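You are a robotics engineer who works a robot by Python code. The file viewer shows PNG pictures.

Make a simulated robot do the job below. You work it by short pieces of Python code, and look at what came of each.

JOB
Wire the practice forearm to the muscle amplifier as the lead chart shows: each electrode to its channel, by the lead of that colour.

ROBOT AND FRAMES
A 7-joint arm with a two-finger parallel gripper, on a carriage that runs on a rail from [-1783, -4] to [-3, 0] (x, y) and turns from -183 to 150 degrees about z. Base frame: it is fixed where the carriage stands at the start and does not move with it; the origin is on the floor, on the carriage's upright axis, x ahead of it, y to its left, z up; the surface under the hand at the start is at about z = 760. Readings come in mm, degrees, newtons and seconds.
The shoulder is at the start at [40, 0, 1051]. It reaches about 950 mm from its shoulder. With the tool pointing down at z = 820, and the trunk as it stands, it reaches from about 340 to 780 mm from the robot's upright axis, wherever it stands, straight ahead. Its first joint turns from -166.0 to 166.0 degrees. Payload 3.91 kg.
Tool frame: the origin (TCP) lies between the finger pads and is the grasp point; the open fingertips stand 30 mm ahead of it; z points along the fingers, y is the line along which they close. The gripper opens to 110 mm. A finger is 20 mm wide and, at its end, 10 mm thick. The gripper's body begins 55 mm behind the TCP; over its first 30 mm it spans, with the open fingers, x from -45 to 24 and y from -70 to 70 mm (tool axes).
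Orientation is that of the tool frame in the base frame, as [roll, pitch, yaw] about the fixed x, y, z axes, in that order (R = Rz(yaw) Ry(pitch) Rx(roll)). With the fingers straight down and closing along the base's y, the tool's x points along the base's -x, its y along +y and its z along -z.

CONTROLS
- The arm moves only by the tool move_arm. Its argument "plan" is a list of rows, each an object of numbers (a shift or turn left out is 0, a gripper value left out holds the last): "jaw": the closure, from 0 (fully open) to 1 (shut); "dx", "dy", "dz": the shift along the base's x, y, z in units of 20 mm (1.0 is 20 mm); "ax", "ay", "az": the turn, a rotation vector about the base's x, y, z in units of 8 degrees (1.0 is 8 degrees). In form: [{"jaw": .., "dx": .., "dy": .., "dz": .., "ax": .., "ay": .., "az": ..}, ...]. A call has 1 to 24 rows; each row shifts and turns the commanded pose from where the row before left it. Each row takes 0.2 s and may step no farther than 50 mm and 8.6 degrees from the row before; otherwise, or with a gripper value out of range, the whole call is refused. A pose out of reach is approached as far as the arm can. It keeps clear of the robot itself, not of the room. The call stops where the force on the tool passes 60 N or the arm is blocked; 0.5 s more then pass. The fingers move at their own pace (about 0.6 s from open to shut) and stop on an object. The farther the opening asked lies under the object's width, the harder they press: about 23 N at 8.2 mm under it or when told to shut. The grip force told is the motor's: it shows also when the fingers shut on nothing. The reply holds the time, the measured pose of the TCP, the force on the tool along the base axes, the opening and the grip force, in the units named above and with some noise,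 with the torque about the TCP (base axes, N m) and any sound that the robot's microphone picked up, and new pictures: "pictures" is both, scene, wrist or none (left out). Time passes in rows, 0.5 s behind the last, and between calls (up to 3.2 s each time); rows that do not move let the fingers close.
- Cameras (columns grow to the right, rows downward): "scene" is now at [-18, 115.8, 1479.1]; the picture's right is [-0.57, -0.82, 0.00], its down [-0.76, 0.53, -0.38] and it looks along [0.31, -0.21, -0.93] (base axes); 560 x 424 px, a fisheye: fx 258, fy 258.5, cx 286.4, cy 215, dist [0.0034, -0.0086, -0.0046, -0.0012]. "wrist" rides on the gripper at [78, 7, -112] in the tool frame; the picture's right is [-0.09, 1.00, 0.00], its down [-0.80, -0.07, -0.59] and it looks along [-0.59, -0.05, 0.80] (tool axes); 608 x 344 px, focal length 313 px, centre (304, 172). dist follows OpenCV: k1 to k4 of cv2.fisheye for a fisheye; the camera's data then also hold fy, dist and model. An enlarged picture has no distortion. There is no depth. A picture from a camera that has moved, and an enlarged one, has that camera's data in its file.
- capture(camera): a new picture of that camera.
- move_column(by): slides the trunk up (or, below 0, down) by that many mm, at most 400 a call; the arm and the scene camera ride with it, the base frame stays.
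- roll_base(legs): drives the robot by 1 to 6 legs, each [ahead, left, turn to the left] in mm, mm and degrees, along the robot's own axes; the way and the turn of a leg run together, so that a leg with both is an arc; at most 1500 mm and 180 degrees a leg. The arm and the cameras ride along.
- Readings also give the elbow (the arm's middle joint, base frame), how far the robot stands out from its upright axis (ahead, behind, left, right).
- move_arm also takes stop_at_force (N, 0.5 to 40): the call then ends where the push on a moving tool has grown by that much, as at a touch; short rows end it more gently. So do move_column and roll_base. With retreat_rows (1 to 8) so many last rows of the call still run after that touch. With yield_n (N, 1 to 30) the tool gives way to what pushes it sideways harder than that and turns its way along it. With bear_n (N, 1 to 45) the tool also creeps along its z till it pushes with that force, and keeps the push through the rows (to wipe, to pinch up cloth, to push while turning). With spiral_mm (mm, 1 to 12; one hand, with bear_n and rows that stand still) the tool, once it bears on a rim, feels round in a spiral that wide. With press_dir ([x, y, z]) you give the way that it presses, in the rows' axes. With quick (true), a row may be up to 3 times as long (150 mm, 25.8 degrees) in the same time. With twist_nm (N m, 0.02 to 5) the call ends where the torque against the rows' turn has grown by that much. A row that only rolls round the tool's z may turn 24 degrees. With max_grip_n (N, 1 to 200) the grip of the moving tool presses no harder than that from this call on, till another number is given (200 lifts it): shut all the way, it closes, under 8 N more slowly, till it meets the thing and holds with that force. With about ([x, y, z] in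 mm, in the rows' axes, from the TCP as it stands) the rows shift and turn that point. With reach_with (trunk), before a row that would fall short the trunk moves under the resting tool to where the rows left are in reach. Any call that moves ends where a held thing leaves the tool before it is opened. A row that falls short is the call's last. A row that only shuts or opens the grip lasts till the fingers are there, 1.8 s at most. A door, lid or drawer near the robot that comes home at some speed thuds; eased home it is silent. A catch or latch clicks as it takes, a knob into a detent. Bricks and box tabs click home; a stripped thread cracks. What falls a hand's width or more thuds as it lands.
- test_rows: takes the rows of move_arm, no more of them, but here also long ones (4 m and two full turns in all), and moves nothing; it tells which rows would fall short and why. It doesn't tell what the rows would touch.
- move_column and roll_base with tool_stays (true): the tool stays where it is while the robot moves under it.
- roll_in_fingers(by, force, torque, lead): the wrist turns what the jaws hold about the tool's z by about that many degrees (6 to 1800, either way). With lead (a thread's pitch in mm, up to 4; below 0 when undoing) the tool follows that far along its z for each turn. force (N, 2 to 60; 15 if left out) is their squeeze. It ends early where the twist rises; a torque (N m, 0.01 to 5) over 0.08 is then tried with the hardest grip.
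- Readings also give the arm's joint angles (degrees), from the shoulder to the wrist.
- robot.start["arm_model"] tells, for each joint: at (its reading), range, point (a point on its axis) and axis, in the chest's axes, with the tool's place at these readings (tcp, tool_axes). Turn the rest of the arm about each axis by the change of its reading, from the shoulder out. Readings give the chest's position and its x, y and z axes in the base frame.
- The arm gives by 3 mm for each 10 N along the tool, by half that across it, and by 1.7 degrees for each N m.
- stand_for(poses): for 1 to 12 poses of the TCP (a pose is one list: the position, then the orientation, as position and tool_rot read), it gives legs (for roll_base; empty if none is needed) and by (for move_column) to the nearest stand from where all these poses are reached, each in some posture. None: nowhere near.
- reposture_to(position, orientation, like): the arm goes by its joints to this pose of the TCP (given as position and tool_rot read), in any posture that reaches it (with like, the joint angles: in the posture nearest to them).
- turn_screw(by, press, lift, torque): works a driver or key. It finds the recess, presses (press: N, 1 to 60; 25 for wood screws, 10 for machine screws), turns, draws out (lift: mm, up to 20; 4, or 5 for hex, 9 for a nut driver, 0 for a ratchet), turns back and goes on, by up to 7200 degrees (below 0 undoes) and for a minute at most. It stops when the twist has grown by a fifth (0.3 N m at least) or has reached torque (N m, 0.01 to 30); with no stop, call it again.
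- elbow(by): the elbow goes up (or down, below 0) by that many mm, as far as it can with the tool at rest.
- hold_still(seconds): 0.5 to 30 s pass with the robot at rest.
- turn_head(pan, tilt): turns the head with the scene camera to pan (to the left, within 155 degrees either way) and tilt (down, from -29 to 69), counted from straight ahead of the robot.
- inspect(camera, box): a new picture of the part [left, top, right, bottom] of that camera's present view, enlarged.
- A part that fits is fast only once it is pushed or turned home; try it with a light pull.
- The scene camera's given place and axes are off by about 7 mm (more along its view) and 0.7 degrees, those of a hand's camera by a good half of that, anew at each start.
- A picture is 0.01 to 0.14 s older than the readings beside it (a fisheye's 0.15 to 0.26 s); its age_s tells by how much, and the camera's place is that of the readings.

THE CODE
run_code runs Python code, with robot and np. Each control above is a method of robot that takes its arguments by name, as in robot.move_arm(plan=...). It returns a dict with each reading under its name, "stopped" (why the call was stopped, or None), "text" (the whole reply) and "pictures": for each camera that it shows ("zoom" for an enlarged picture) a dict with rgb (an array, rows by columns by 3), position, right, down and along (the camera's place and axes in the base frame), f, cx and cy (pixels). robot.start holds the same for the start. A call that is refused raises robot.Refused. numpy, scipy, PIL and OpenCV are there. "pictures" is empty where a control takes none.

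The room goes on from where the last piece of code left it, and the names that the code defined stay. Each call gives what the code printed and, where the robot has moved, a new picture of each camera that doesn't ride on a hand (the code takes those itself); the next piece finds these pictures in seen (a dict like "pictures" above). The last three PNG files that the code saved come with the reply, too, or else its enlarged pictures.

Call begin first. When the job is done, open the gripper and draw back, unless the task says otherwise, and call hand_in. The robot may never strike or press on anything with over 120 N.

Request:
begin()

```text
The code runs in /workdir/runs/start0.
time_s: 0.0
position: [78.1, -424.2, 1101.0]
tool_rot: [-180.0, 0.1, -180.0]
ft_force: [0.3, -0.2, -0.5]
ft_torque: [0.05, 0.02, 0.03]
grip_width: 109.8
gripper_force: 0.0
joint angles: [82.1, 6.9, -3.2, 108.0, 0.4, 65.0, -85.4]
elbow: [49.2, -78.8, 1423.6]
trunk travel left (down, up): [-496.0, 94.0]
robot x, y, heading: [3.3, 4.4, -0.1]
stands out: [209.0, 1993.0, 236.0, 494.0]
chest position: [0.6, -0.3, 1050.0]
chest axes: [[1.0, 0.0, 0.0], [0.0, 1.0, 0.0], [0.0, 0.0, 1.0]]
head pan, tilt: [-34.6, 67.8]
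at 0 s; pictures: scene
```

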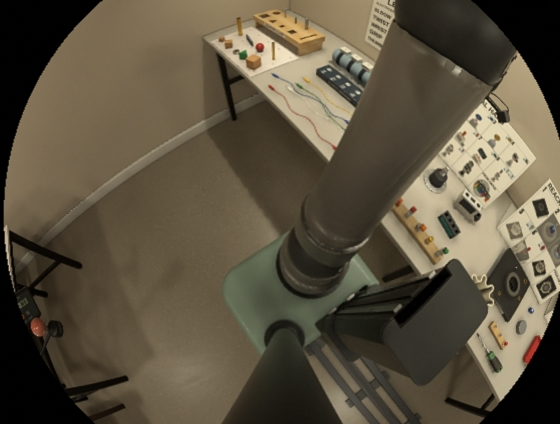

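```python
from PIL import Image
import cv2, json
s=robot.start
for k,v in s.items():
    if k not in('pictures','text'): print(k,v)
for k,p in s['pictures'].items(): print(k,{a:b for a,b in p.items() if a!='rgb'})
r=robot.capture(camera='wrist')
p=r['pictures']['wrist']
print({a:b for a,b in p.items() if a!='rgb'})
Image.fromarray(p['rgb']).save('w.png')
r=robot.inspect(camera='scene',box=[190,0,420,170])
Image.fromarray(r['pictures']['zoom']['rgb']).save('z.png')
print({a:b for a,b in r['pictures']['zoom'].items() if a!='rgb'})
```

```text
stopped None
time_s 0.0
position [78.1, -424.2, 1101.0]
tool_rot [-180.0, 0.1, -180.0]
ft_force [0.3, -0.2, -0.5]
ft_torque [0.05, 0.02, 0.03]
grip_width 109.8
gripper_force 0.0
joint angles [82.1, 6.9, -3.2, 108.0, 0.4, 65.0, -85.4]
elbow [49.2, -78.8, 1423.6]
trunk travel left (down, up) [-496.0, 94.0]
robot x, y, heading [3.3, 4.4, -0.1]
stands out [209.0, 1993.0, 236.0, 494.0]
chest position [0.6, -0.3, 1050.0]
chest axes [[1.0, 0.0, 0.0], [0.0, 1.0, 0.0], [0.0, 0.0, 1.0]]
head pan, tilt [-34.6, 67.8]
arm_model {'at': [82.06, 6.93, -3.19, 108.04, 0.42, 65.05, -85.4], 'range': [[-164.0, 164.0], [-84.0, 118.0], [-147.0, 147.0], [2.0, 147.0], [-164.0, 164.0], [-115.0, 115.0], [-172.0, 172.0]], 'point': [[40.0, 0.0, -160.0], [40.0, 0.0, 0.0], [41.9, -13.6, 113.2], [49.4, -82.8, 372.7], [59.4, -202.8, 358.3], [77.2, -424.0, 255.0], [77.2, -424.0, 185.0]], 'axis': [[0.0, 0.0, -1.0], [0.9904, 0.1382, 0.0], [0.0167, -0.1194, 0.9927], [0.9965, 0.0833, -0.0067], [0.0727, -0.9037, -0.4219], [0.9968, 0.0803, -0.0001], [-0.0001, 0.0, -1.0]], 'slides': [False, False, False, False, False, False, False], 'tcp': [77.2, -424.0, 50.0], 'tool_axes': [[-1.0, 0.0, 0.0001], [0.0, 1.0, 0.0], [-0.0001, 0.0, -1.0]]}
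scene {'position': array([ -18. ,  115.8, 1479.1]), 'right': array([-0.5681, -0.8229,  0.    ]), 'down': array([-0.762 ,  0.5261, -0.3776]), 'along': array([ 0.3107, -0.2145, -0.926 ]), 'f': 258.0, 'cx': 286.4, 'cy': 215.0, 'fy': 258.5, 'dist': array([ 0.0034, -0.0086, -0.0046, -0.0012]), 'model': 'fisheye', 'age_s': 0.238}
wrist {'position': array([-3.0000e-01, -4.1550e+02,  1.2122e+03]), 'right': array([8.650e-02, 9.962e-01, 6.000e-04]), 'down': array([ 0.8011, -0.0699,  0.5944]), 'along': array([ 0.5922, -0.0509, -0.8042]), 'f': 312.9, 'cx': 304.0, 'cy': 172.0, 'age_s': 0.028}
{'position': array([-3.0000e-01, -4.1550e+02,  1.2122e+03]), 'right': array([8.650e-02, 9.962e-01, 6.000e-04]), 'down': array([ 0.8011, -0.0699,  0.5944]), 'along': array([ 0.5922, -0.0509, -0.8042]), 'f': 312.9, 'cx': 304.0, 'cy': 172.0, 'age_s': 0.028}
{'position': array([ -18. ,  115.8, 1479.1]), 'right': array([-0.5681, -0.8229,  0.    ]), 'down': array([-0.762 ,  0.5261, -0.3776]), 'along': array([ 0.3107, -0.2145, -0.926 ]), 'f': 417.6, 'cx': 223.6, 'cy': 586.8, 'age_s': 0.238}
at 0 s; pictures: w.png, z.png
```

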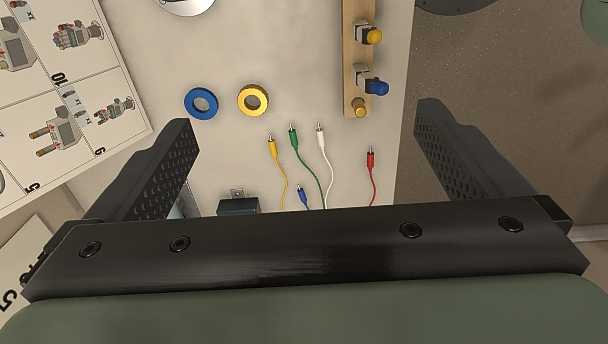

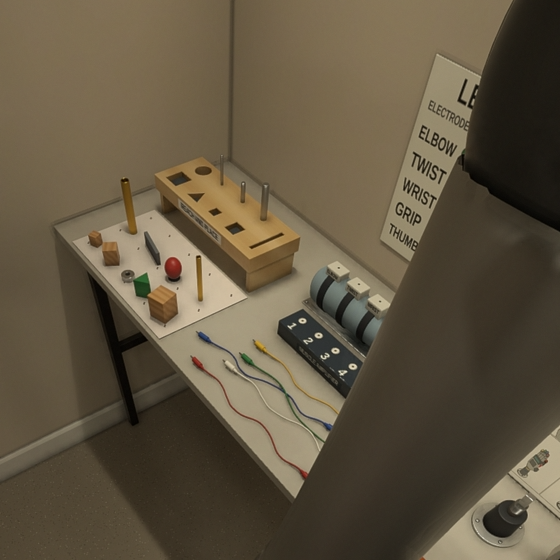

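```python
from scipy.spatial.transform import Rotation as Rot
import time
np.set_printoptions(precision=2,suppress=True,linewidth=160)
def R_of(rpy): return Rot.from_euler('xyz',rpy,degrees=True).as_matrix()
def rpy_of(R): return Rot.from_matrix(R).as_euler('xyz',degrees=True)
ST={'r':robot.start}
def upd(r):
    if 'position' in r: ST['r']=r
    return r
def pos(): return np.array(ST['r']['position'],float)
def rot(): return R_of(ST['r']['tool_rot'])
def show(r,tag=''):
    print(tag,'t',r.get('time_s'),'p',r.get('position'),'rot',r.get('tool_rot'),'F',r.get('ft_force'),'T',r.get('ft_torque'),'w',r.get('grip_width'),'gf',r.get('gripper_force'),'q',r.get('joint angles'),'stop',r.get('stopped'))
    for k in r:
        if 'sound' in k or 'heard' in k: print('   ',k,r[k])
def rows_to(p,R=None,step=40,astep=7.5,jaw=None,p0=None,R0=None):
    p0=pos() if p0 is None else np.array(p0,float); R0=rot() if R0 is None else R0
    d=np.array(p,float)-p0
    rv=np.zeros(3) if R is None else Rot.from_matrix(R@R0.T).as_rotvec(degrees=True)
    n=int(max(1,np.ceil(np.linalg.norm(d)/step),np.ceil(np.linalg.norm(rv)/astep)))
    row=dict(dx=d[0]/n/20,dy=d[1]/n/20,dz=d[2]/n/20,ax=rv[0]/n/8,ay=rv[1]/n/8,az=rv[2]/n/8)
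    row={k:float(v) for k,v in row.items()}
    if jaw is not None: row['jaw']=float(jaw)
    return [dict(row) for _ in range(n)]
def goto(p,R=None,step=40,astep=7.5,jaw=None,quiet=False,**kw):
    rows=rows_to(p,R,step,astep,jaw)
    while rows:
        r=upd(robot.move_arm(plan=rows[:24],**kw)); rows=rows[24:]
        if r['stopped']: break
    if not quiet or r['stopped']: show(r)
    return r
def Rdown(yaw):
    # fingers down; yaw = heading (deg) toward which the wrist camera looks (0: +x)
    return Rot.from_euler('z',yaw,degrees=True).as_matrix()@np.diag([-1.,1,-1])
PICS={}
def snap(name,cam='wrist',box=None,scale=1,save=True):
    r=robot.capture(camera=cam) if box is None else robot.inspect(camera=cam,box=[int(b) for b in box])
    p=r['pictures'][cam if box is None else 'zoom']
    p=dict(p); p['tcp']=pos(); p['R']=rot(); PICS[name]=p
    im=Image.fromarray(p['rgb'])
    if scale!=1: im=im.resize((int(im.width*scale),int(im.height*scale)),Image.LANCZOS)
    if save: im.save(name+'.png')
    return p
def ray(p,u,v):
    if isinstance(p,str): p=PICS[p]
    x=(u-p['cx'])/p['f']; y=(v-p['cy'])/p.get('fy',p['f'])
    if p.get('model')=='fisheye':
        x,y=cv2.fisheye.undistortPoints(np.array([[[x,y]]],float),np.eye(3),np.array(p['dist'],float))[0,0]
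    d=np.array(p['along'])+x*np.array(p['right'])+y*np.array(p['down'])
    return np.array(p['position'],float),d/np.linalg.norm(d)
def onz(p,u,v,z):
    o,d=ray(p,u,v); return o+d*(z-o[2])/d[2]
def proj(p,X):
    if isinstance(p,str): p=PICS[p]
    d=np.array(X,float)-p['position']
    x,y,z=d@p['right'],d@p['down'],d@p['along']
    if p.get('model')=='fisheye':
        r=np.hypot(x,y); th=np.arctan2(r,z); k=p['dist']
        td=th*(1+k[0]*th**2+k[1]*th**4+k[2]*th**6+k[3]*th**8)
        return np.array([p['cx']+p['f']*td*x/r,p['cy']+p['fy']*td*y/r])
    return np.array([p['cx']+p['f']*x/z,p['cy']+p['f']*y/z])
def tri(obs):
    A=np.zeros((3,3));b=np.zeros(3);rs=[]
    for p,u,v in obs:
        o,d=ray(p,u,v);M=np.eye(3)-np.outer(d,d);A+=M;b+=M@o;rs.append((o,M))
    X=np.linalg.solve(A,b)
    return X,[round(float(np.linalg.norm(M@(X-o))),2) for o,M in rs]
s0=robot.start['pictures']['scene']
for nm,uv in dict(corner=(204,37),amp0=(317,72),red0=(272,88),red1=(335,148),blue0=(275,76),yel0=(305,78),arm0=(338,55),knob=(437,180)).items(): print(nm,onz(s0,*uv,760))
for nm,uv in dict(yel=(272,143),green=(293,135),white=(320,135),red=(371,157),blue=(302,193),amp=(238,205),edge=(415,30),edge2=(395,200)).items(): print(nm,onz(p,*uv,760))
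print(robot.test_rows(plan=rows_to([300,-424,1150],Rdown(-90),step=400,astep=90))['text'])
```

```text
corner [1415.   -290.62  760.  ]
amp0 [ 718.38 -560.78  760.  ]
red0 [ 730.45 -327.49  760.  ]
red1 [ 334.62 -334.31  760.  ]
blue0 [ 796.06 -385.08  760.  ]
yel0 [ 709.5  -485.52  760.  ]
arm0 [ 786.41 -753.14  760.  ]
knob [  23.67 -583.05  760.  ]
yel [ 267.6  -492.49  760.  ]
green [ 255.37 -455.66  760.  ]
white [ 259.24 -411.2   760.  ]
red [ 310.55 -325.47  760.  ]
blue [ 381.55 -452.16  760.  ]
amp [ 401.17 -579.15  760.  ]
edge [ 108.92 -274.74  760.  ]
edge2 [ 414.69 -275.43  760.  ]
every row is in reach
at 0 s; pictures: scene
```

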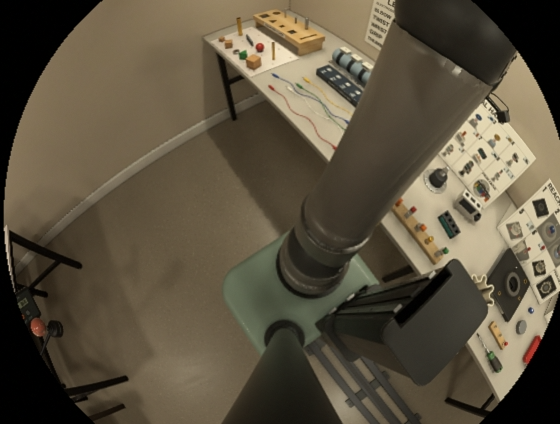

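```python
r=goto([450,-380,1120],Rdown(-90))
snap('a1',scale=2)
```

```text
t 3.1 p [447.9, -379.0, 1122.7] rot [-179.9, -0.1, 90.2] F [-0.2, -0.7, 0.1] T [-0.01, 0.04, -0.02] w 109.8 gf 0.0 q [43.7, 25.8, 1.2, 78.1, -0.4, 76.4, 47.5] stop None
at 3 s; pictures: scene, a1.png
```

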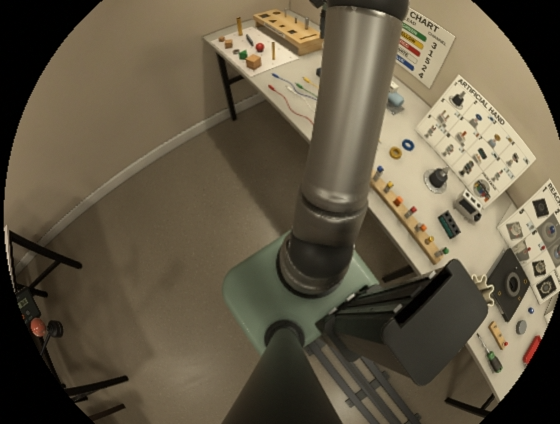

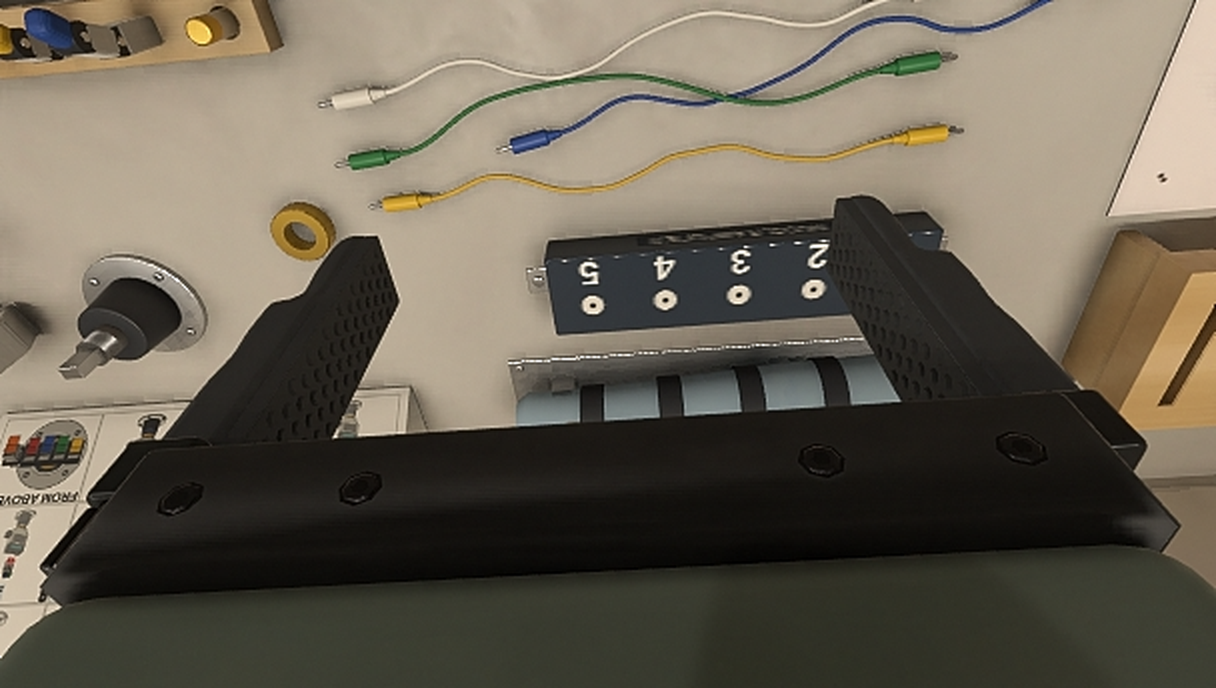

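```python
def Rx(a): return Rot.from_euler('x',a,degrees=True).as_matrix()
def Ry(a): return Rot.from_euler('y',a,degrees=True).as_matrix()
def Rz(a): return Rot.from_euler('z',a,degrees=True).as_matrix()
def snapr(name,box=None,scale=1):
    # saves rotated by 180 deg for reading
    p=snap(name,box=box,save=False)
    im=Image.fromarray(p['rgb']).rotate(180)
    im=im.resize((int(im.width*scale),int(im.height*scale)),Image.LANCZOS); im.save(name+'.png'); return p
r=goto([500,-520,1050],Rx(-25)@Rdown(-90))
snapr('a2',scale=2)
r=goto([500,-520,1080],Rx(-58)@Rdown(-90))
snapr('a3',scale=2)
```

```text
t 4.6 p [501.6, -518.8, 1048.2] rot [179.7, 24.9, 89.6] F [0.3, -0.7, -0.7] T [0.0, -0.04, 0.01] w 109.8 gf 0.1 q [38.9, 41.5, -7.9, 67.0, -15.0, 55.0, 53.1] stop None
 t 6.1 p [498.7, -522.6, 1078.8] rot [179.9, 58.0, 90.1] F [-0.3, 0.3, 0.5] T [0.0, 0.02, -0.02] w 109.8 gf 0.1 q [13.9, 39.4, -35.4, 86.2, -48.8, 30.6, 91.4] stop None
at 6 s; pictures: scene, a2.png, a3.png
```

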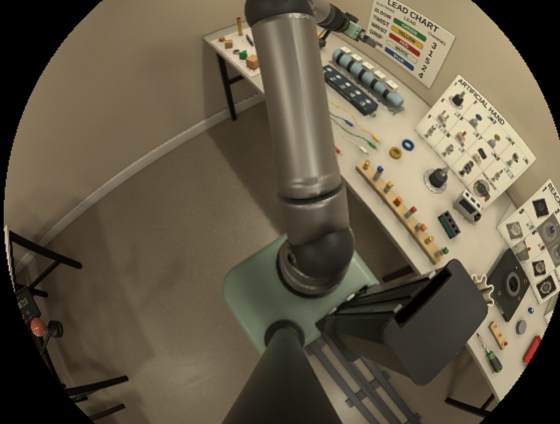

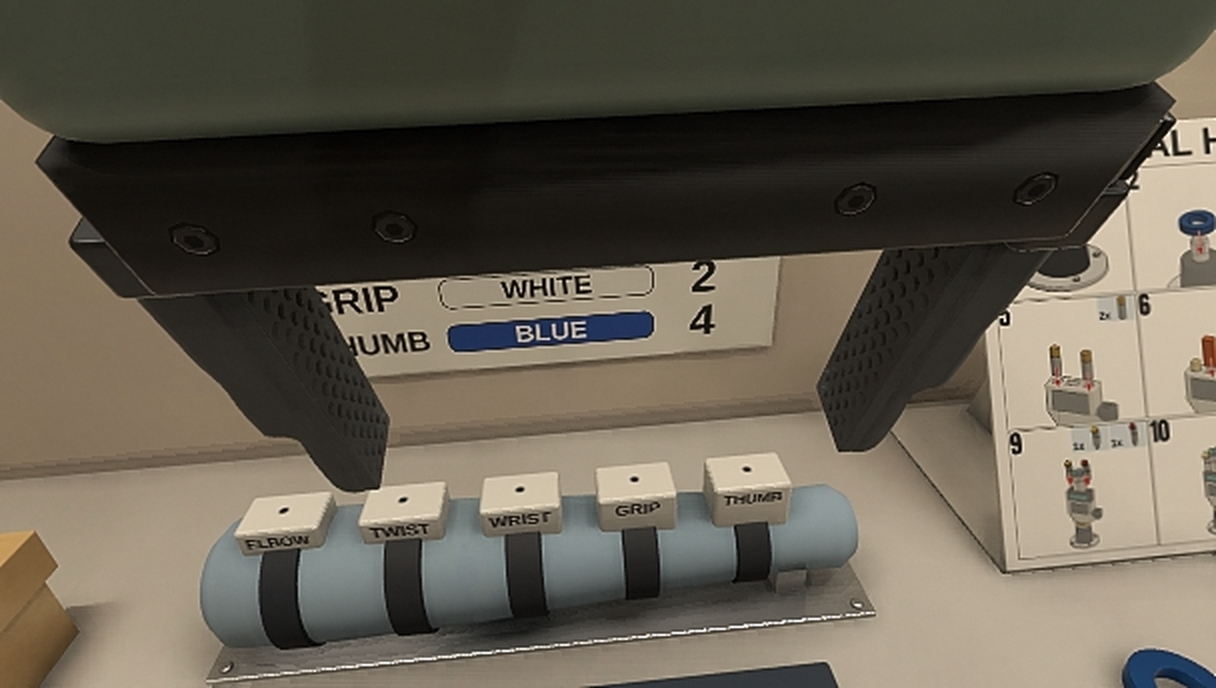

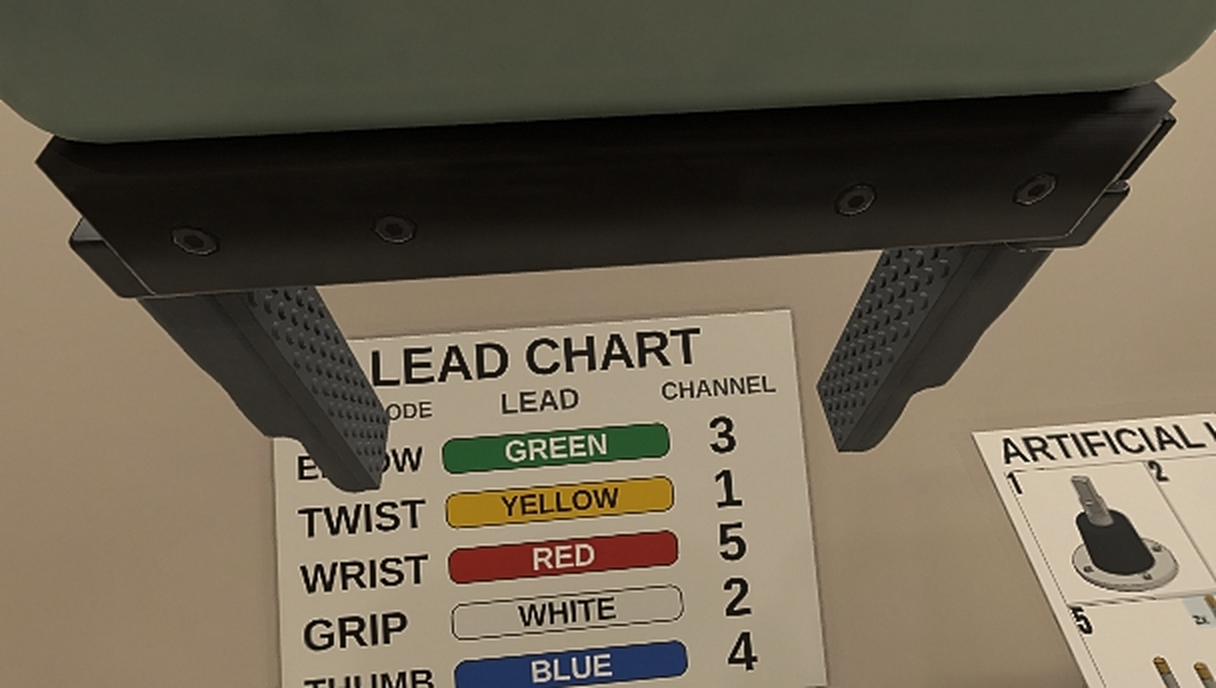

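```python
r=goto([500,-520,1000],Rx(-8)@Rdown(-90))
snap('a4',scale=2)
print({a:b for a,b in PICS['a4'].items() if a!='rgb'})
r=goto([500,-380,1000],Rx(12)@Rdown(-90))
snap('a5',scale=2)
```

```text
t 8.0 p [500.2, -519.2, 1001.7] rot [179.9, 8.1, 90.0] F [-0.9, 0.1, 0.2] T [0.01, 0.0, 0.0] w 109.8 gf 0.1 q [47.2, 50.1, 0.8, 55.6, -6.5, 68.4, 45.4] stop None
{'position': array([ 507.3, -425. , 1100.5]), 'right': array([ 1.  , -0.09,  0.01]), 'down': array([-0.07, -0.71,  0.7 ]), 'along': array([-0.05, -0.7 , -0.71]), 'f': 312.9, 'cx': 304.0, 'cy': 172.0, 'age_s': 0.035, 'tcp': array([ 500.2, -519.2, 1001.7]), 'R': array([[ 0.  ,  1.  ,  0.  ],
       [ 0.99,  0.  , -0.14],
       [-0.14,  0.  , -0.99]])}
 t 9.3 p [502.3, -379.6, 999.2] rot [-179.8, -11.9, 90.1] F [-0.8, 0.5, -0.1] T [-0.01, 0.0, 0.0] w 109.8 gf 0.1 q [47.3, 41.9, 8.5, 71.9, 3.2, 74.6, 48.3] stop None
at 9 s; pictures: scene, a4.png, a5.png
```

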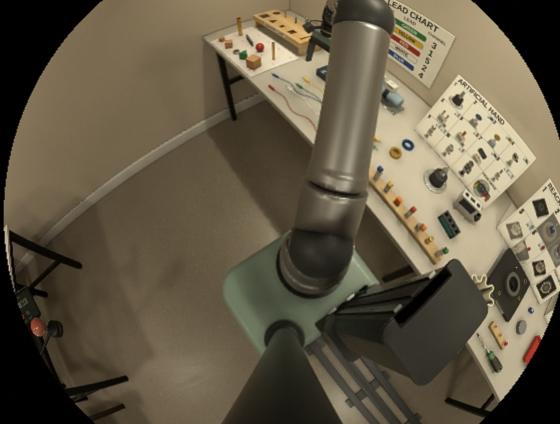

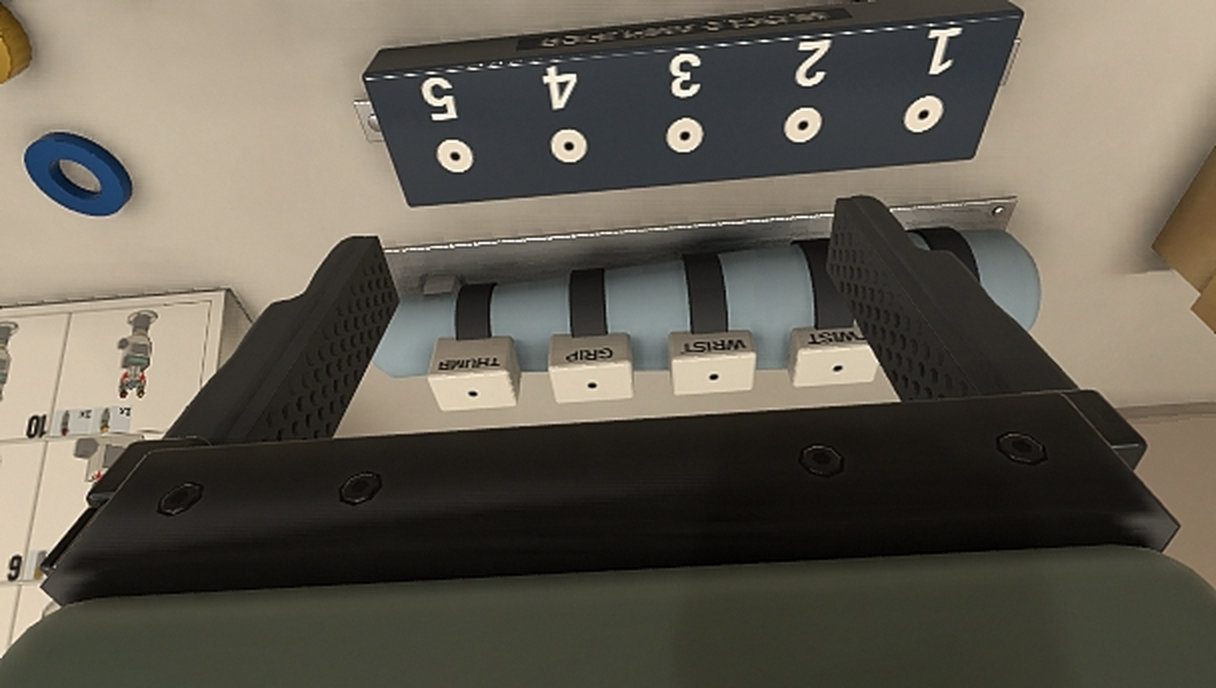

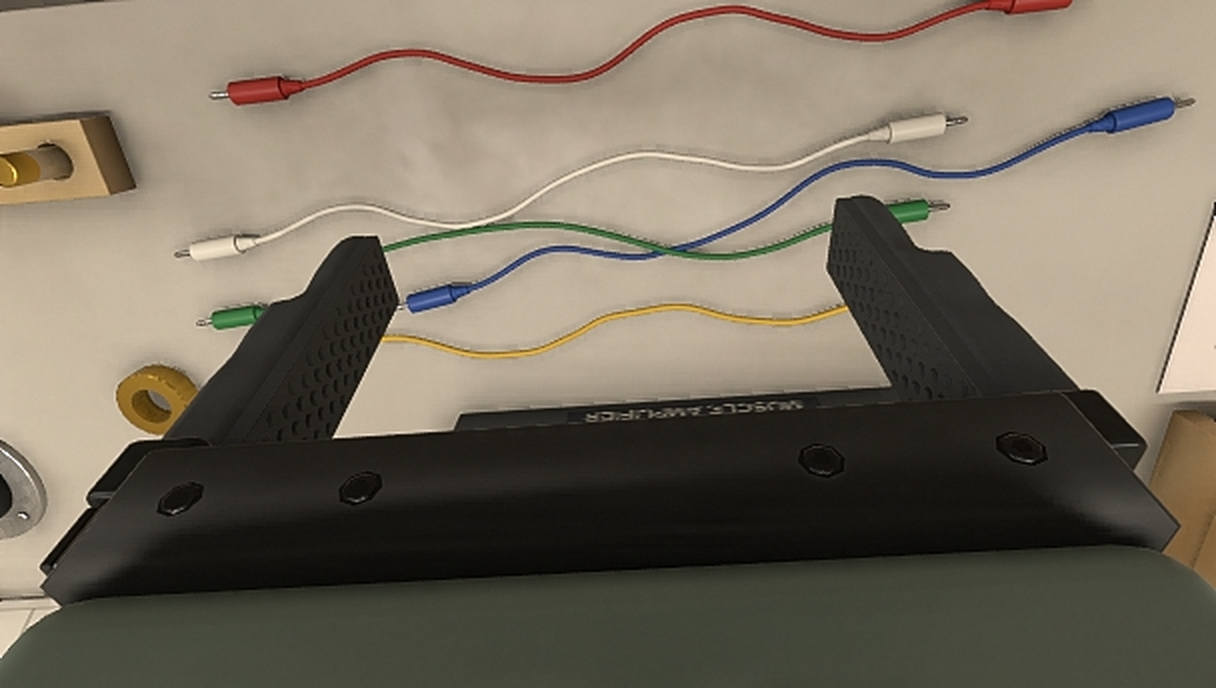

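```python
h=lambda u,v:(u/2,v/2)
hr=lambda u,v:(608-u/2,344-v/2)
a1={5:(593,305),4:(665,300),3:(738,295),2:(813,289)}
a4={5:(455,156),4:(568,146),3:(684,135),2:(803,125),1:(923,114)}
for k in a1: print(k,tri([('a1',*h(*a1[k])),('a4',*h(*a4[k]))]))
e4=dict(THUMB=(473,394),GRIP=(592,385),WRIST=(713,377),TWIST=(837,368))
e2=dict(THUMB=(746,469),GRIP=(634,479),WRIST=(519,490),TWIST=(402,500),ELBOW=(284,510))
for k in e4: print(k,tri([('a4',*h(*e4[k])),('a2',*hr(*e2[k]))]))
print('white tip', tri([('a1',*h(318,105)),('a5',*h(175,254))]))
print('green tip', tri([('a1',*h(335,165)),('a5',*h(196,324))]),tri([('a1',*h(956,56)),('a5',*h(949,205))]))
for nm,uv in dict(redL_tip=(210,96),redL_f=(229,93),redL_b=(284,88),redL_c=(305,87),redR=(1040,2),whR_tip=(967,120),whR_f=(946,123),whR_b=(888,131),blR_tip=(1194,101),blR_f=(1173,107),blR_b=(1110,122),blL_f=(409,304),blL_b=(454,293)).items(): print(nm,onz('a5',*h(*uv),766))
for nm,uv in dict(yL=(370,207),yR=(964,129)).items(): print(nm,onz('a1',*h(*uv),766))
```

```text
5 (array([ 417.99, -576.39,  799.23]), [0.94, 0.94])
4 (array([ 477.25, -574.81,  802.39]), [1.04, 1.04])
3 (array([ 534.94, -569.84,  811.23]), [1.23, 1.23])
2 (array([ 591.1 , -566.44,  817.19]), [0.54, 0.54])
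THUMB (array([ 417.53, -667.57,  883.23]), [0.53, 0.53])
GRIP (array([ 487.63, -602.04,  941.17]), [0.28, 0.28])
WRIST (array([ 542.77, -659.13,  890.35]), [0.62, 0.62])
TWIST (array([ 612.4 , -680.51,  871.38]), [0.97, 0.97])
white tip (array([ 237.85, -407.01,  774.54]), [0.63, 0.63])
green tip (array([ 235.09, -450.85,  775.48]), [0.2, 0.2]) (array([1007.84, -579.3 ,  113.81]), [1.15, 1.15])
redL_tip [ 283.94 -323.51  766.  ]
redL_f [ 294.9 -322.9  766. ]
redL_b [ 325.76 -322.95  766.  ]
redL_c [ 337.33 -323.41  766.  ]
redR [ 718.33 -315.69  766.  ]
whR_tip [ 690.86 -369.26  766.  ]
whR_f [ 679.97 -369.9   766.  ]
whR_b [ 649.58 -371.53  766.  ]
blR_tip [ 806.94 -369.3   766.  ]
blR_f [ 796.99 -371.45  766.  ]
blR_b [ 766.22 -376.46  766.  ]
blL_f [ 366.67 -450.83  766.  ]
blL_b [ 396.04 -445.79  766.  ]
yL [ 246.47 -490.18  766.  ]
yR [ 704.1  -469.31  766.  ]
at 9 s; pictures: none, as the robot has not moved
```

```python
AM=robot.start['arm_model']
def fk(q,chest=None):
    chest=np.array(ST['r']['chest position'],float) if chest is None else np.array(chest,float)
    T=np.eye(4); pts=[]
    for i in range(7):
        a=np.array(AM['axis'][i]);a=a/np.linalg.norm(a);p_=np.array(AM['point'][i])
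        pts.append(T[:3,:3]@p_+T[:3,3]+chest)
        Ri=Rot.from_rotvec(a*np.radians(q[i]-AM['at'][i])).as_matrix()
        Ti=np.eye(4);Ti[:3,:3]=Ri;Ti[:3,3]=p_-Ri@p_
        T=T@Ti
    return T[:3,:3]@np.array(AM['tcp'])+T[:3,3]+chest, T[:3,:3]@np.array(AM['tool_axes']).T, pts
print(fk(ST['r']['joint angles'])[:2],pos())
r=upd(robot.move_column(by=-70,tool_stays=True)); show(r); print(r['chest position'])
def Rlean(heading,beta,cam='up'):
    # tool z leans by beta from straight down toward heading; camera on upper or lower side
    R=Rz(heading)@Ry(-beta)@np.diag([-1.,1,-1])
    # Rdown: camera (tool +x) is on the side opposite to heading -> lower side
    return R if cam=='low' else R@Rz(180)
print(Rlean(-90,25,'low')-Rx(-25)@Rdown(-90))
r=goto([400,-520,980],Rlean(-60,0,'low'))
snap('b1',scale=2)
r=goto([560,-560,970],Rlean(-100,18,'low'))
snap('b2',scale=2)
```

```text
(array([ 502.28, -379.48,  998.77]), array([[-0.  ,  1.  , -0.01],
       [ 0.98,  0.  ,  0.21],
       [ 0.21, -0.01, -0.98]])) [ 502.3 -379.6  999.2]
 t 10.7 p [502.2, -379.9, 999.5] rot [-179.8, -12.0, 90.1] F [0.6, -0.1, -0.7] T [0.03, -0.01, -0.03] w 109.8 gf 0.1 q [47.3, 39.2, 8.8, 65.6, 3.4, 83.5, 49.2] stop None
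[0.3, 0.2, 981.6]
[[0. 0. 0.]
 [0. 0. 0.]
 [0. 0. 0.]]
 t 12.2 p [399.4, -519.9, 980.8] rot [179.9, -0.3, 120.1] F [-0.8, 0.4, -0.1] T [-0.01, -0.01, 0.02] w 109.8 gf 0.0 q [60.4, 40.8, 9.1, 65.2, -6.0, 74.7, 8.0] stop None
 t 14.0 p [551.2, -556.9, 970.3] rot [-179.4, 17.1, 82.1] F [0.0, -0.6, 0.7] T [-0.02, 0.01, 0.0] w 109.8 gf 0.0 q [43.4, 70.2, -2.4, 11.1, -11.8, 88.8, 53.1] stop None
at 14 s; pictures: scene, b1.png, b2.png
```

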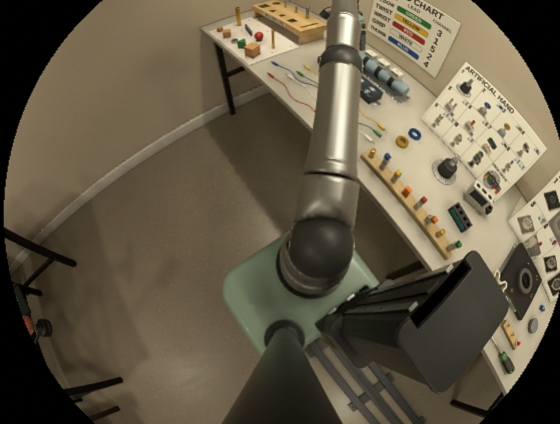

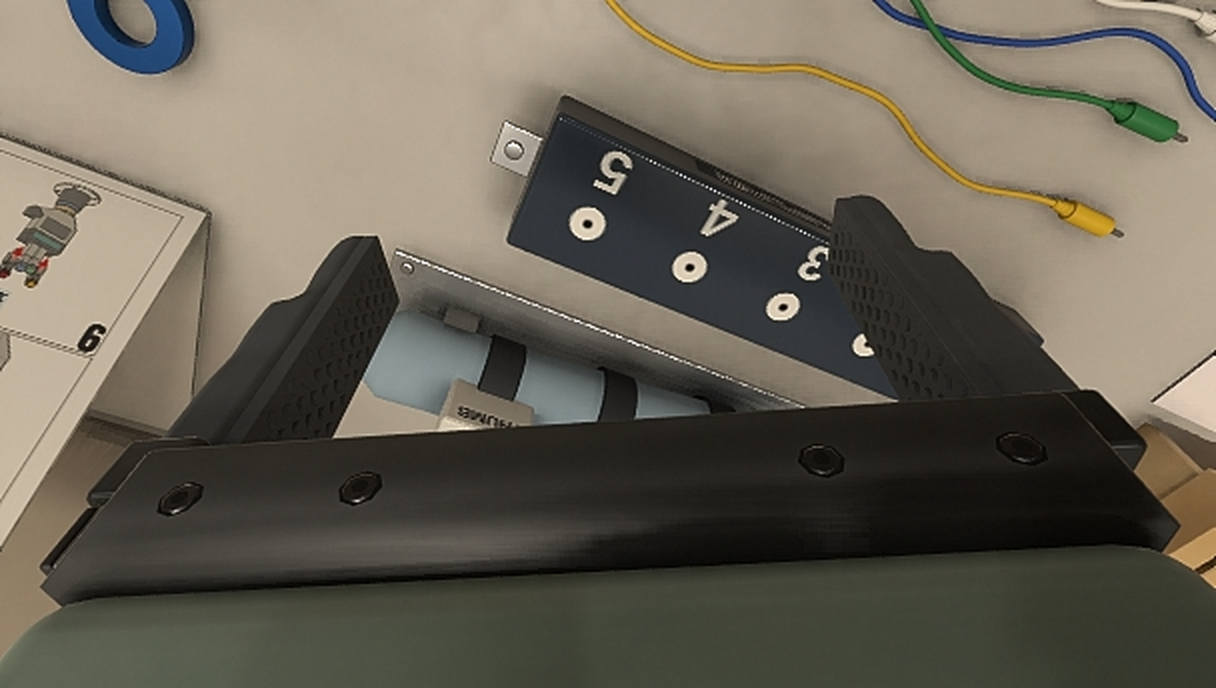

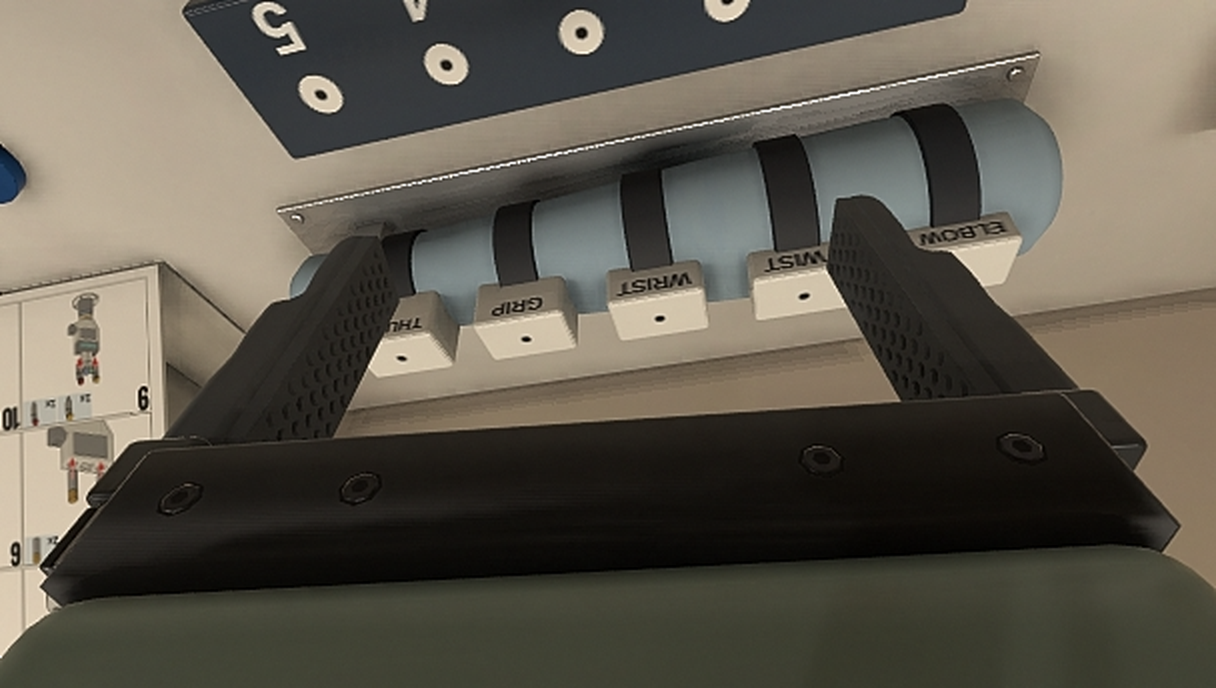

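```python
def wristd(p,R,chest=None):
    chest=np.array(ST['r']['chest position'],float) if chest is None else np.array(chest,float)
    return np.linalg.norm(np.array(p)-205*R[:,2]-chest-[40,0,0])
print(r['text'])
views={'b3':([560,-590,960],Rlean(-55,28,'low')),'b4':([590,-640,940],Rlean(-50,45,'low')),'b5':([440,-630,940],Rlean(-90,15,'low')),'b6':([480,-600,960],Rlean(-125,25,'low'))}
for k,(p_,R_) in views.items(): print(k,wristd(p_,R_))
for k in ['b3','b4']:
    r=goto(*views[k]); snap(k,scale=2)
```

```text
time_s: 14.0
position: [551.2, -556.9, 970.3]
tool_rot: [-179.4, 17.1, 82.1]
ft_force: [0.0, -0.6, 0.7]
ft_torque: [-0.02, 0.01, 0.0]
grip_width: 109.8
gripper_force: 0.0
joint angles: [43.4, 70.2, -2.4, 11.1, -11.8, 88.8, 53.1]
elbow: [307.0, -257.1, 1074.5]
out of reach, approached as far as the arm can: row 6 (row 6: the arm is stretched; short by 10.0 mm and 2.0 degrees)
joints allow a turn about the tool's z of: [120.0, -230.0]
trunk travel left (down, up): [-426.0, 164.0]
robot x, y, heading: [3.3, 4.4, -0.1]
stands out: [626.0, 1993.0, 236.0, 585.0]
chest position: [0.3, -0.4, 982.0]
chest axes: [[1.0, 0.0, -0.0002], [0.0, 1.0, 0.0001], [0.0002, -0.0001, 1.0]]
head pan, tilt: [-34.6, 67.8]
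b3 708.4631808537187
b4 705.9645117190342
b5 718.6803839292666
b6 738.7723421500758
 t 15.6 p [559.2, -588.0, 958.8] rot [180.0, 28.4, 125.4] F [-0.4, -0.7, -0.1] T [0.0, 0.01, -0.02] w 109.8 gf 0.1 q [50.7, 53.6, 7.1, 48.6, -11.6, 50.1, 12.0] stop None
 t 16.7 p [590.9, -642.4, 940.7] rot [179.8, 44.9, 129.6] F [-0.4, 0.5, 0.3] T [0.0, 0.04, 0.01] w 109.8 gf 0.0 q [52.3, 58.9, 8.1, 46.8, -12.6, 29.9, 7.7] stop None
at 17 s; pictures: scene, b3.png, b4.png
```

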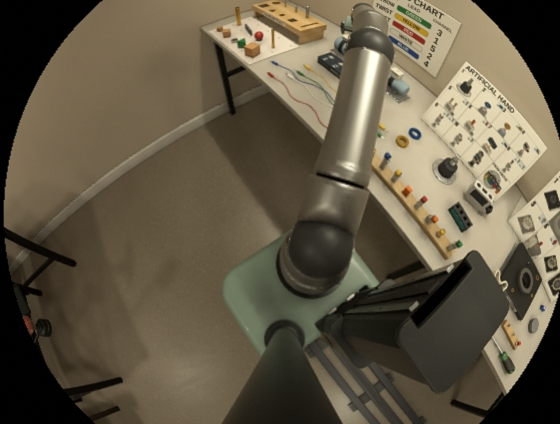

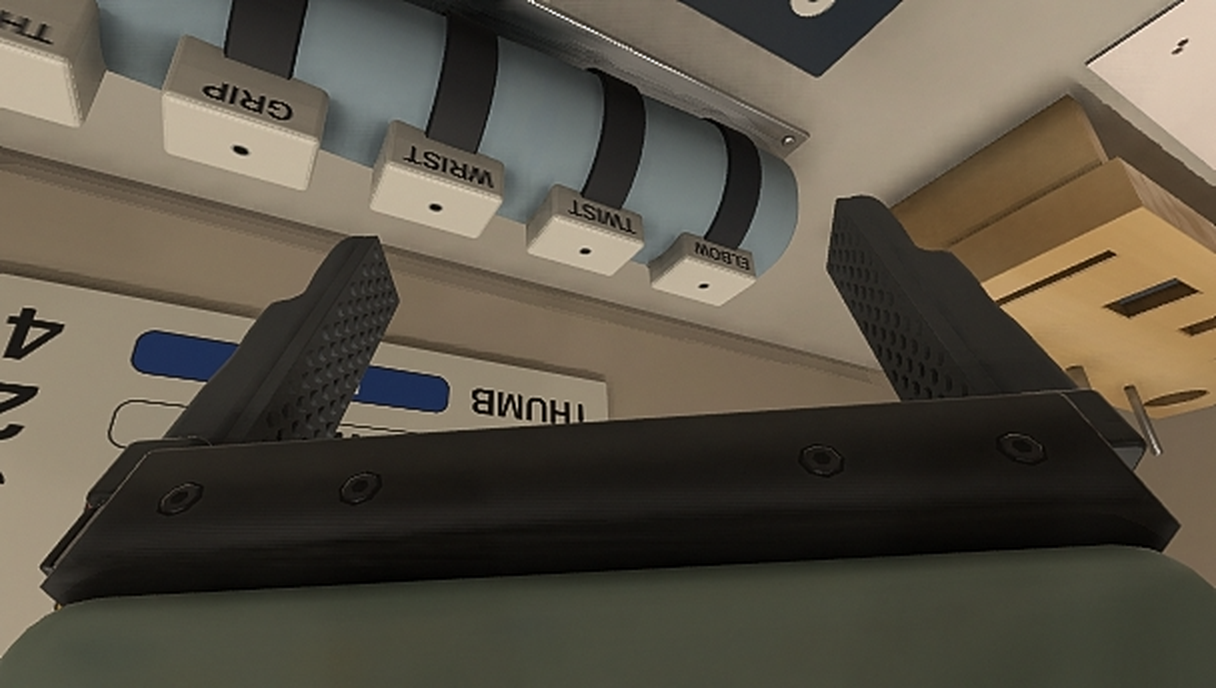

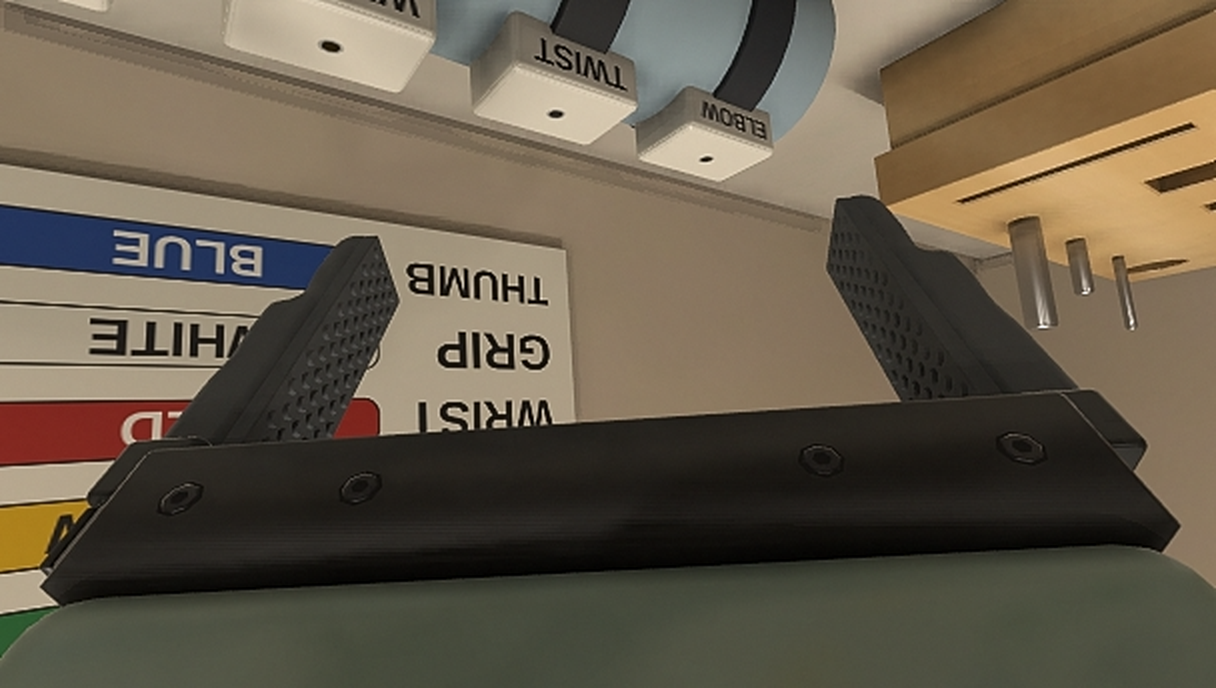

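```python
def still(n=2,**kw):
    return upd(robot.move_arm(plan=[{'dx':0.0}]*n,**kw))
def goto(p,R=None,step=40,astep=7.5,jaw=None,quiet=False,settle=2,**kw):
    rows=rows_to(p,R,step,astep,jaw)+[{'dx':0.0}]*settle
    while rows:
        r=upd(robot.move_arm(plan=rows[:24],**kw)); rows=rows[24:]
        if r['stopped']: break
        if 'out of reach' in r['text']:
            print([l for l in r['text'].split('\n') if 'out of reach' in l]); break
    if not quiet or r['stopped']: show(r)
    return r
views={'c1':([590,-620,950],Rlean(-50,35,'low')),
'c2':([440,-620,950],Rlean(-90,15,'low')),
'c3':([450,-590,970],Rlean(-125,18,'low')),
'c4':([400,-580,950],Rlean(-20,15,'low')),
'c5':([430,-540,930],Rlean(-20,0,'low')),
'c6':([470,-500,930],Rlean(-90,5,'low')),
'c7':([440,-520,950],Rlean(-160,0,'low')),
'c8':([540,-520,900],Rlean(-50,20,'low')),
}
for k,(p_,R_) in views.items():
    print(k,wristd(p_,R_))
    r=goto(p_,R_); snap(k,save=False)
def montage(names,fn='m.png',cols=2,scale=1):
    ims=[PICS[n]['rgb'] if isinstance(n,str) else n for n in names]
    H=max(i.shape[0] for i in ims);W=max(i.shape[1] for i in ims)
    rows=(len(ims)+cols-1)//cols
    M=np.zeros((rows*H,cols*W,3),np.uint8)
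    for i,im in enumerate(ims): M[i//cols*H:i//cols*H+im.shape[0],i%cols*W:i%cols*W+im.shape[1]]=im
    im=Image.fromarray(M)
    if scale!=1: im=im.resize((int(im.width*scale),int(im.height*scale)),Image.LANCZOS)
    im.save(fn)
montage(list(views))
```

```text
c1 723.932445464866
 t 17.6 p [590.3, -618.0, 950.9] rot [179.8, 34.9, 130.0] F [-0.4, -0.3, 0.4] T [-0.02, 0.02, -0.02] w 109.8 gf 0.0 q [51.2, 60.6, 9.2, 38.5, -11.4, 46.6, 6.0] stop None
c2 713.0945730076305
 t 19.2 p [439.9, -619.9, 948.8] rot [-179.7, 14.9, 89.9] F [0.6, 0.0, -0.5] T [-0.01, 0.02, 0.01] w 109.8 gf 0.1 q [54.8, 55.2, 0.1, 43.6, -9.4, 69.4, 37.8] stop None
c3 724.269647348831
 t 20.8 p [450.2, -590.2, 969.5] rot [179.7, 18.1, 55.1] F [0.2, 0.1, -0.7] T [-0.01, 0.0, -0.02] w 109.8 gf 0.0 q [47.1, 56.4, -10.0, 38.9, -9.0, 79.5, 73.8] stop None
c4 664.0905634198823
 t 24.1 p [398.2, -582.1, 949.4] rot [-179.6, 15.0, 159.9] F [-0.2, 0.1, -0.2] T [0.0, 0.0, -0.02] w 109.8 gf 0.0 q [73.7, 45.2, 23.4, 65.9, -8.7, 59.2, -34.8] stop None
c5 683.3853963906457
 t 25.4 p [431.9, -539.9, 930.5] rot [180.0, 0.0, 160.1] F [0.2, 0.5, -0.4] T [0.02, 0.0, 0.0] w 109.8 gf 0.1 q [62.8, 49.9, 18.2, 57.7, -14.2, 74.4, -27.1] stop None
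c6 663.803232207673
 t 27.8 p [469.4, -498.0, 929.3] rot [179.7, 4.9, 89.9] F [-0.3, 0.2, 0.9] T [-0.01, -0.02, -0.01] w 109.8 gf 0.0 q [50.3, 44.7, 3.7, 65.9, -6.3, 65.6, 44.8] stop None
c7 678.4833306721691
 t 30.3 p [439.5, -521.6, 949.6] rot [180.0, 0.0, 20.1] F [0.3, -0.2, 0.2] T [-0.02, -0.02, -0.02] w 109.8 gf 0.1 q [48.3, 46.2, -8.5, 59.7, 6.4, 74.4, 104.0] stop None
c8 661.7026152402709
 t 33.8 p [539.9, -519.3, 900.4] rot [-179.8, 20.1, 129.9] F [-0.7, -0.2, -0.1] T [0.0, 0.01, 0.0] w 109.8 gf 0.0 q [52.4, 48.6, 12.7, 66.3, -15.6, 46.5, 13.4] stop None
at 34 s; pictures: scene, m.png
```

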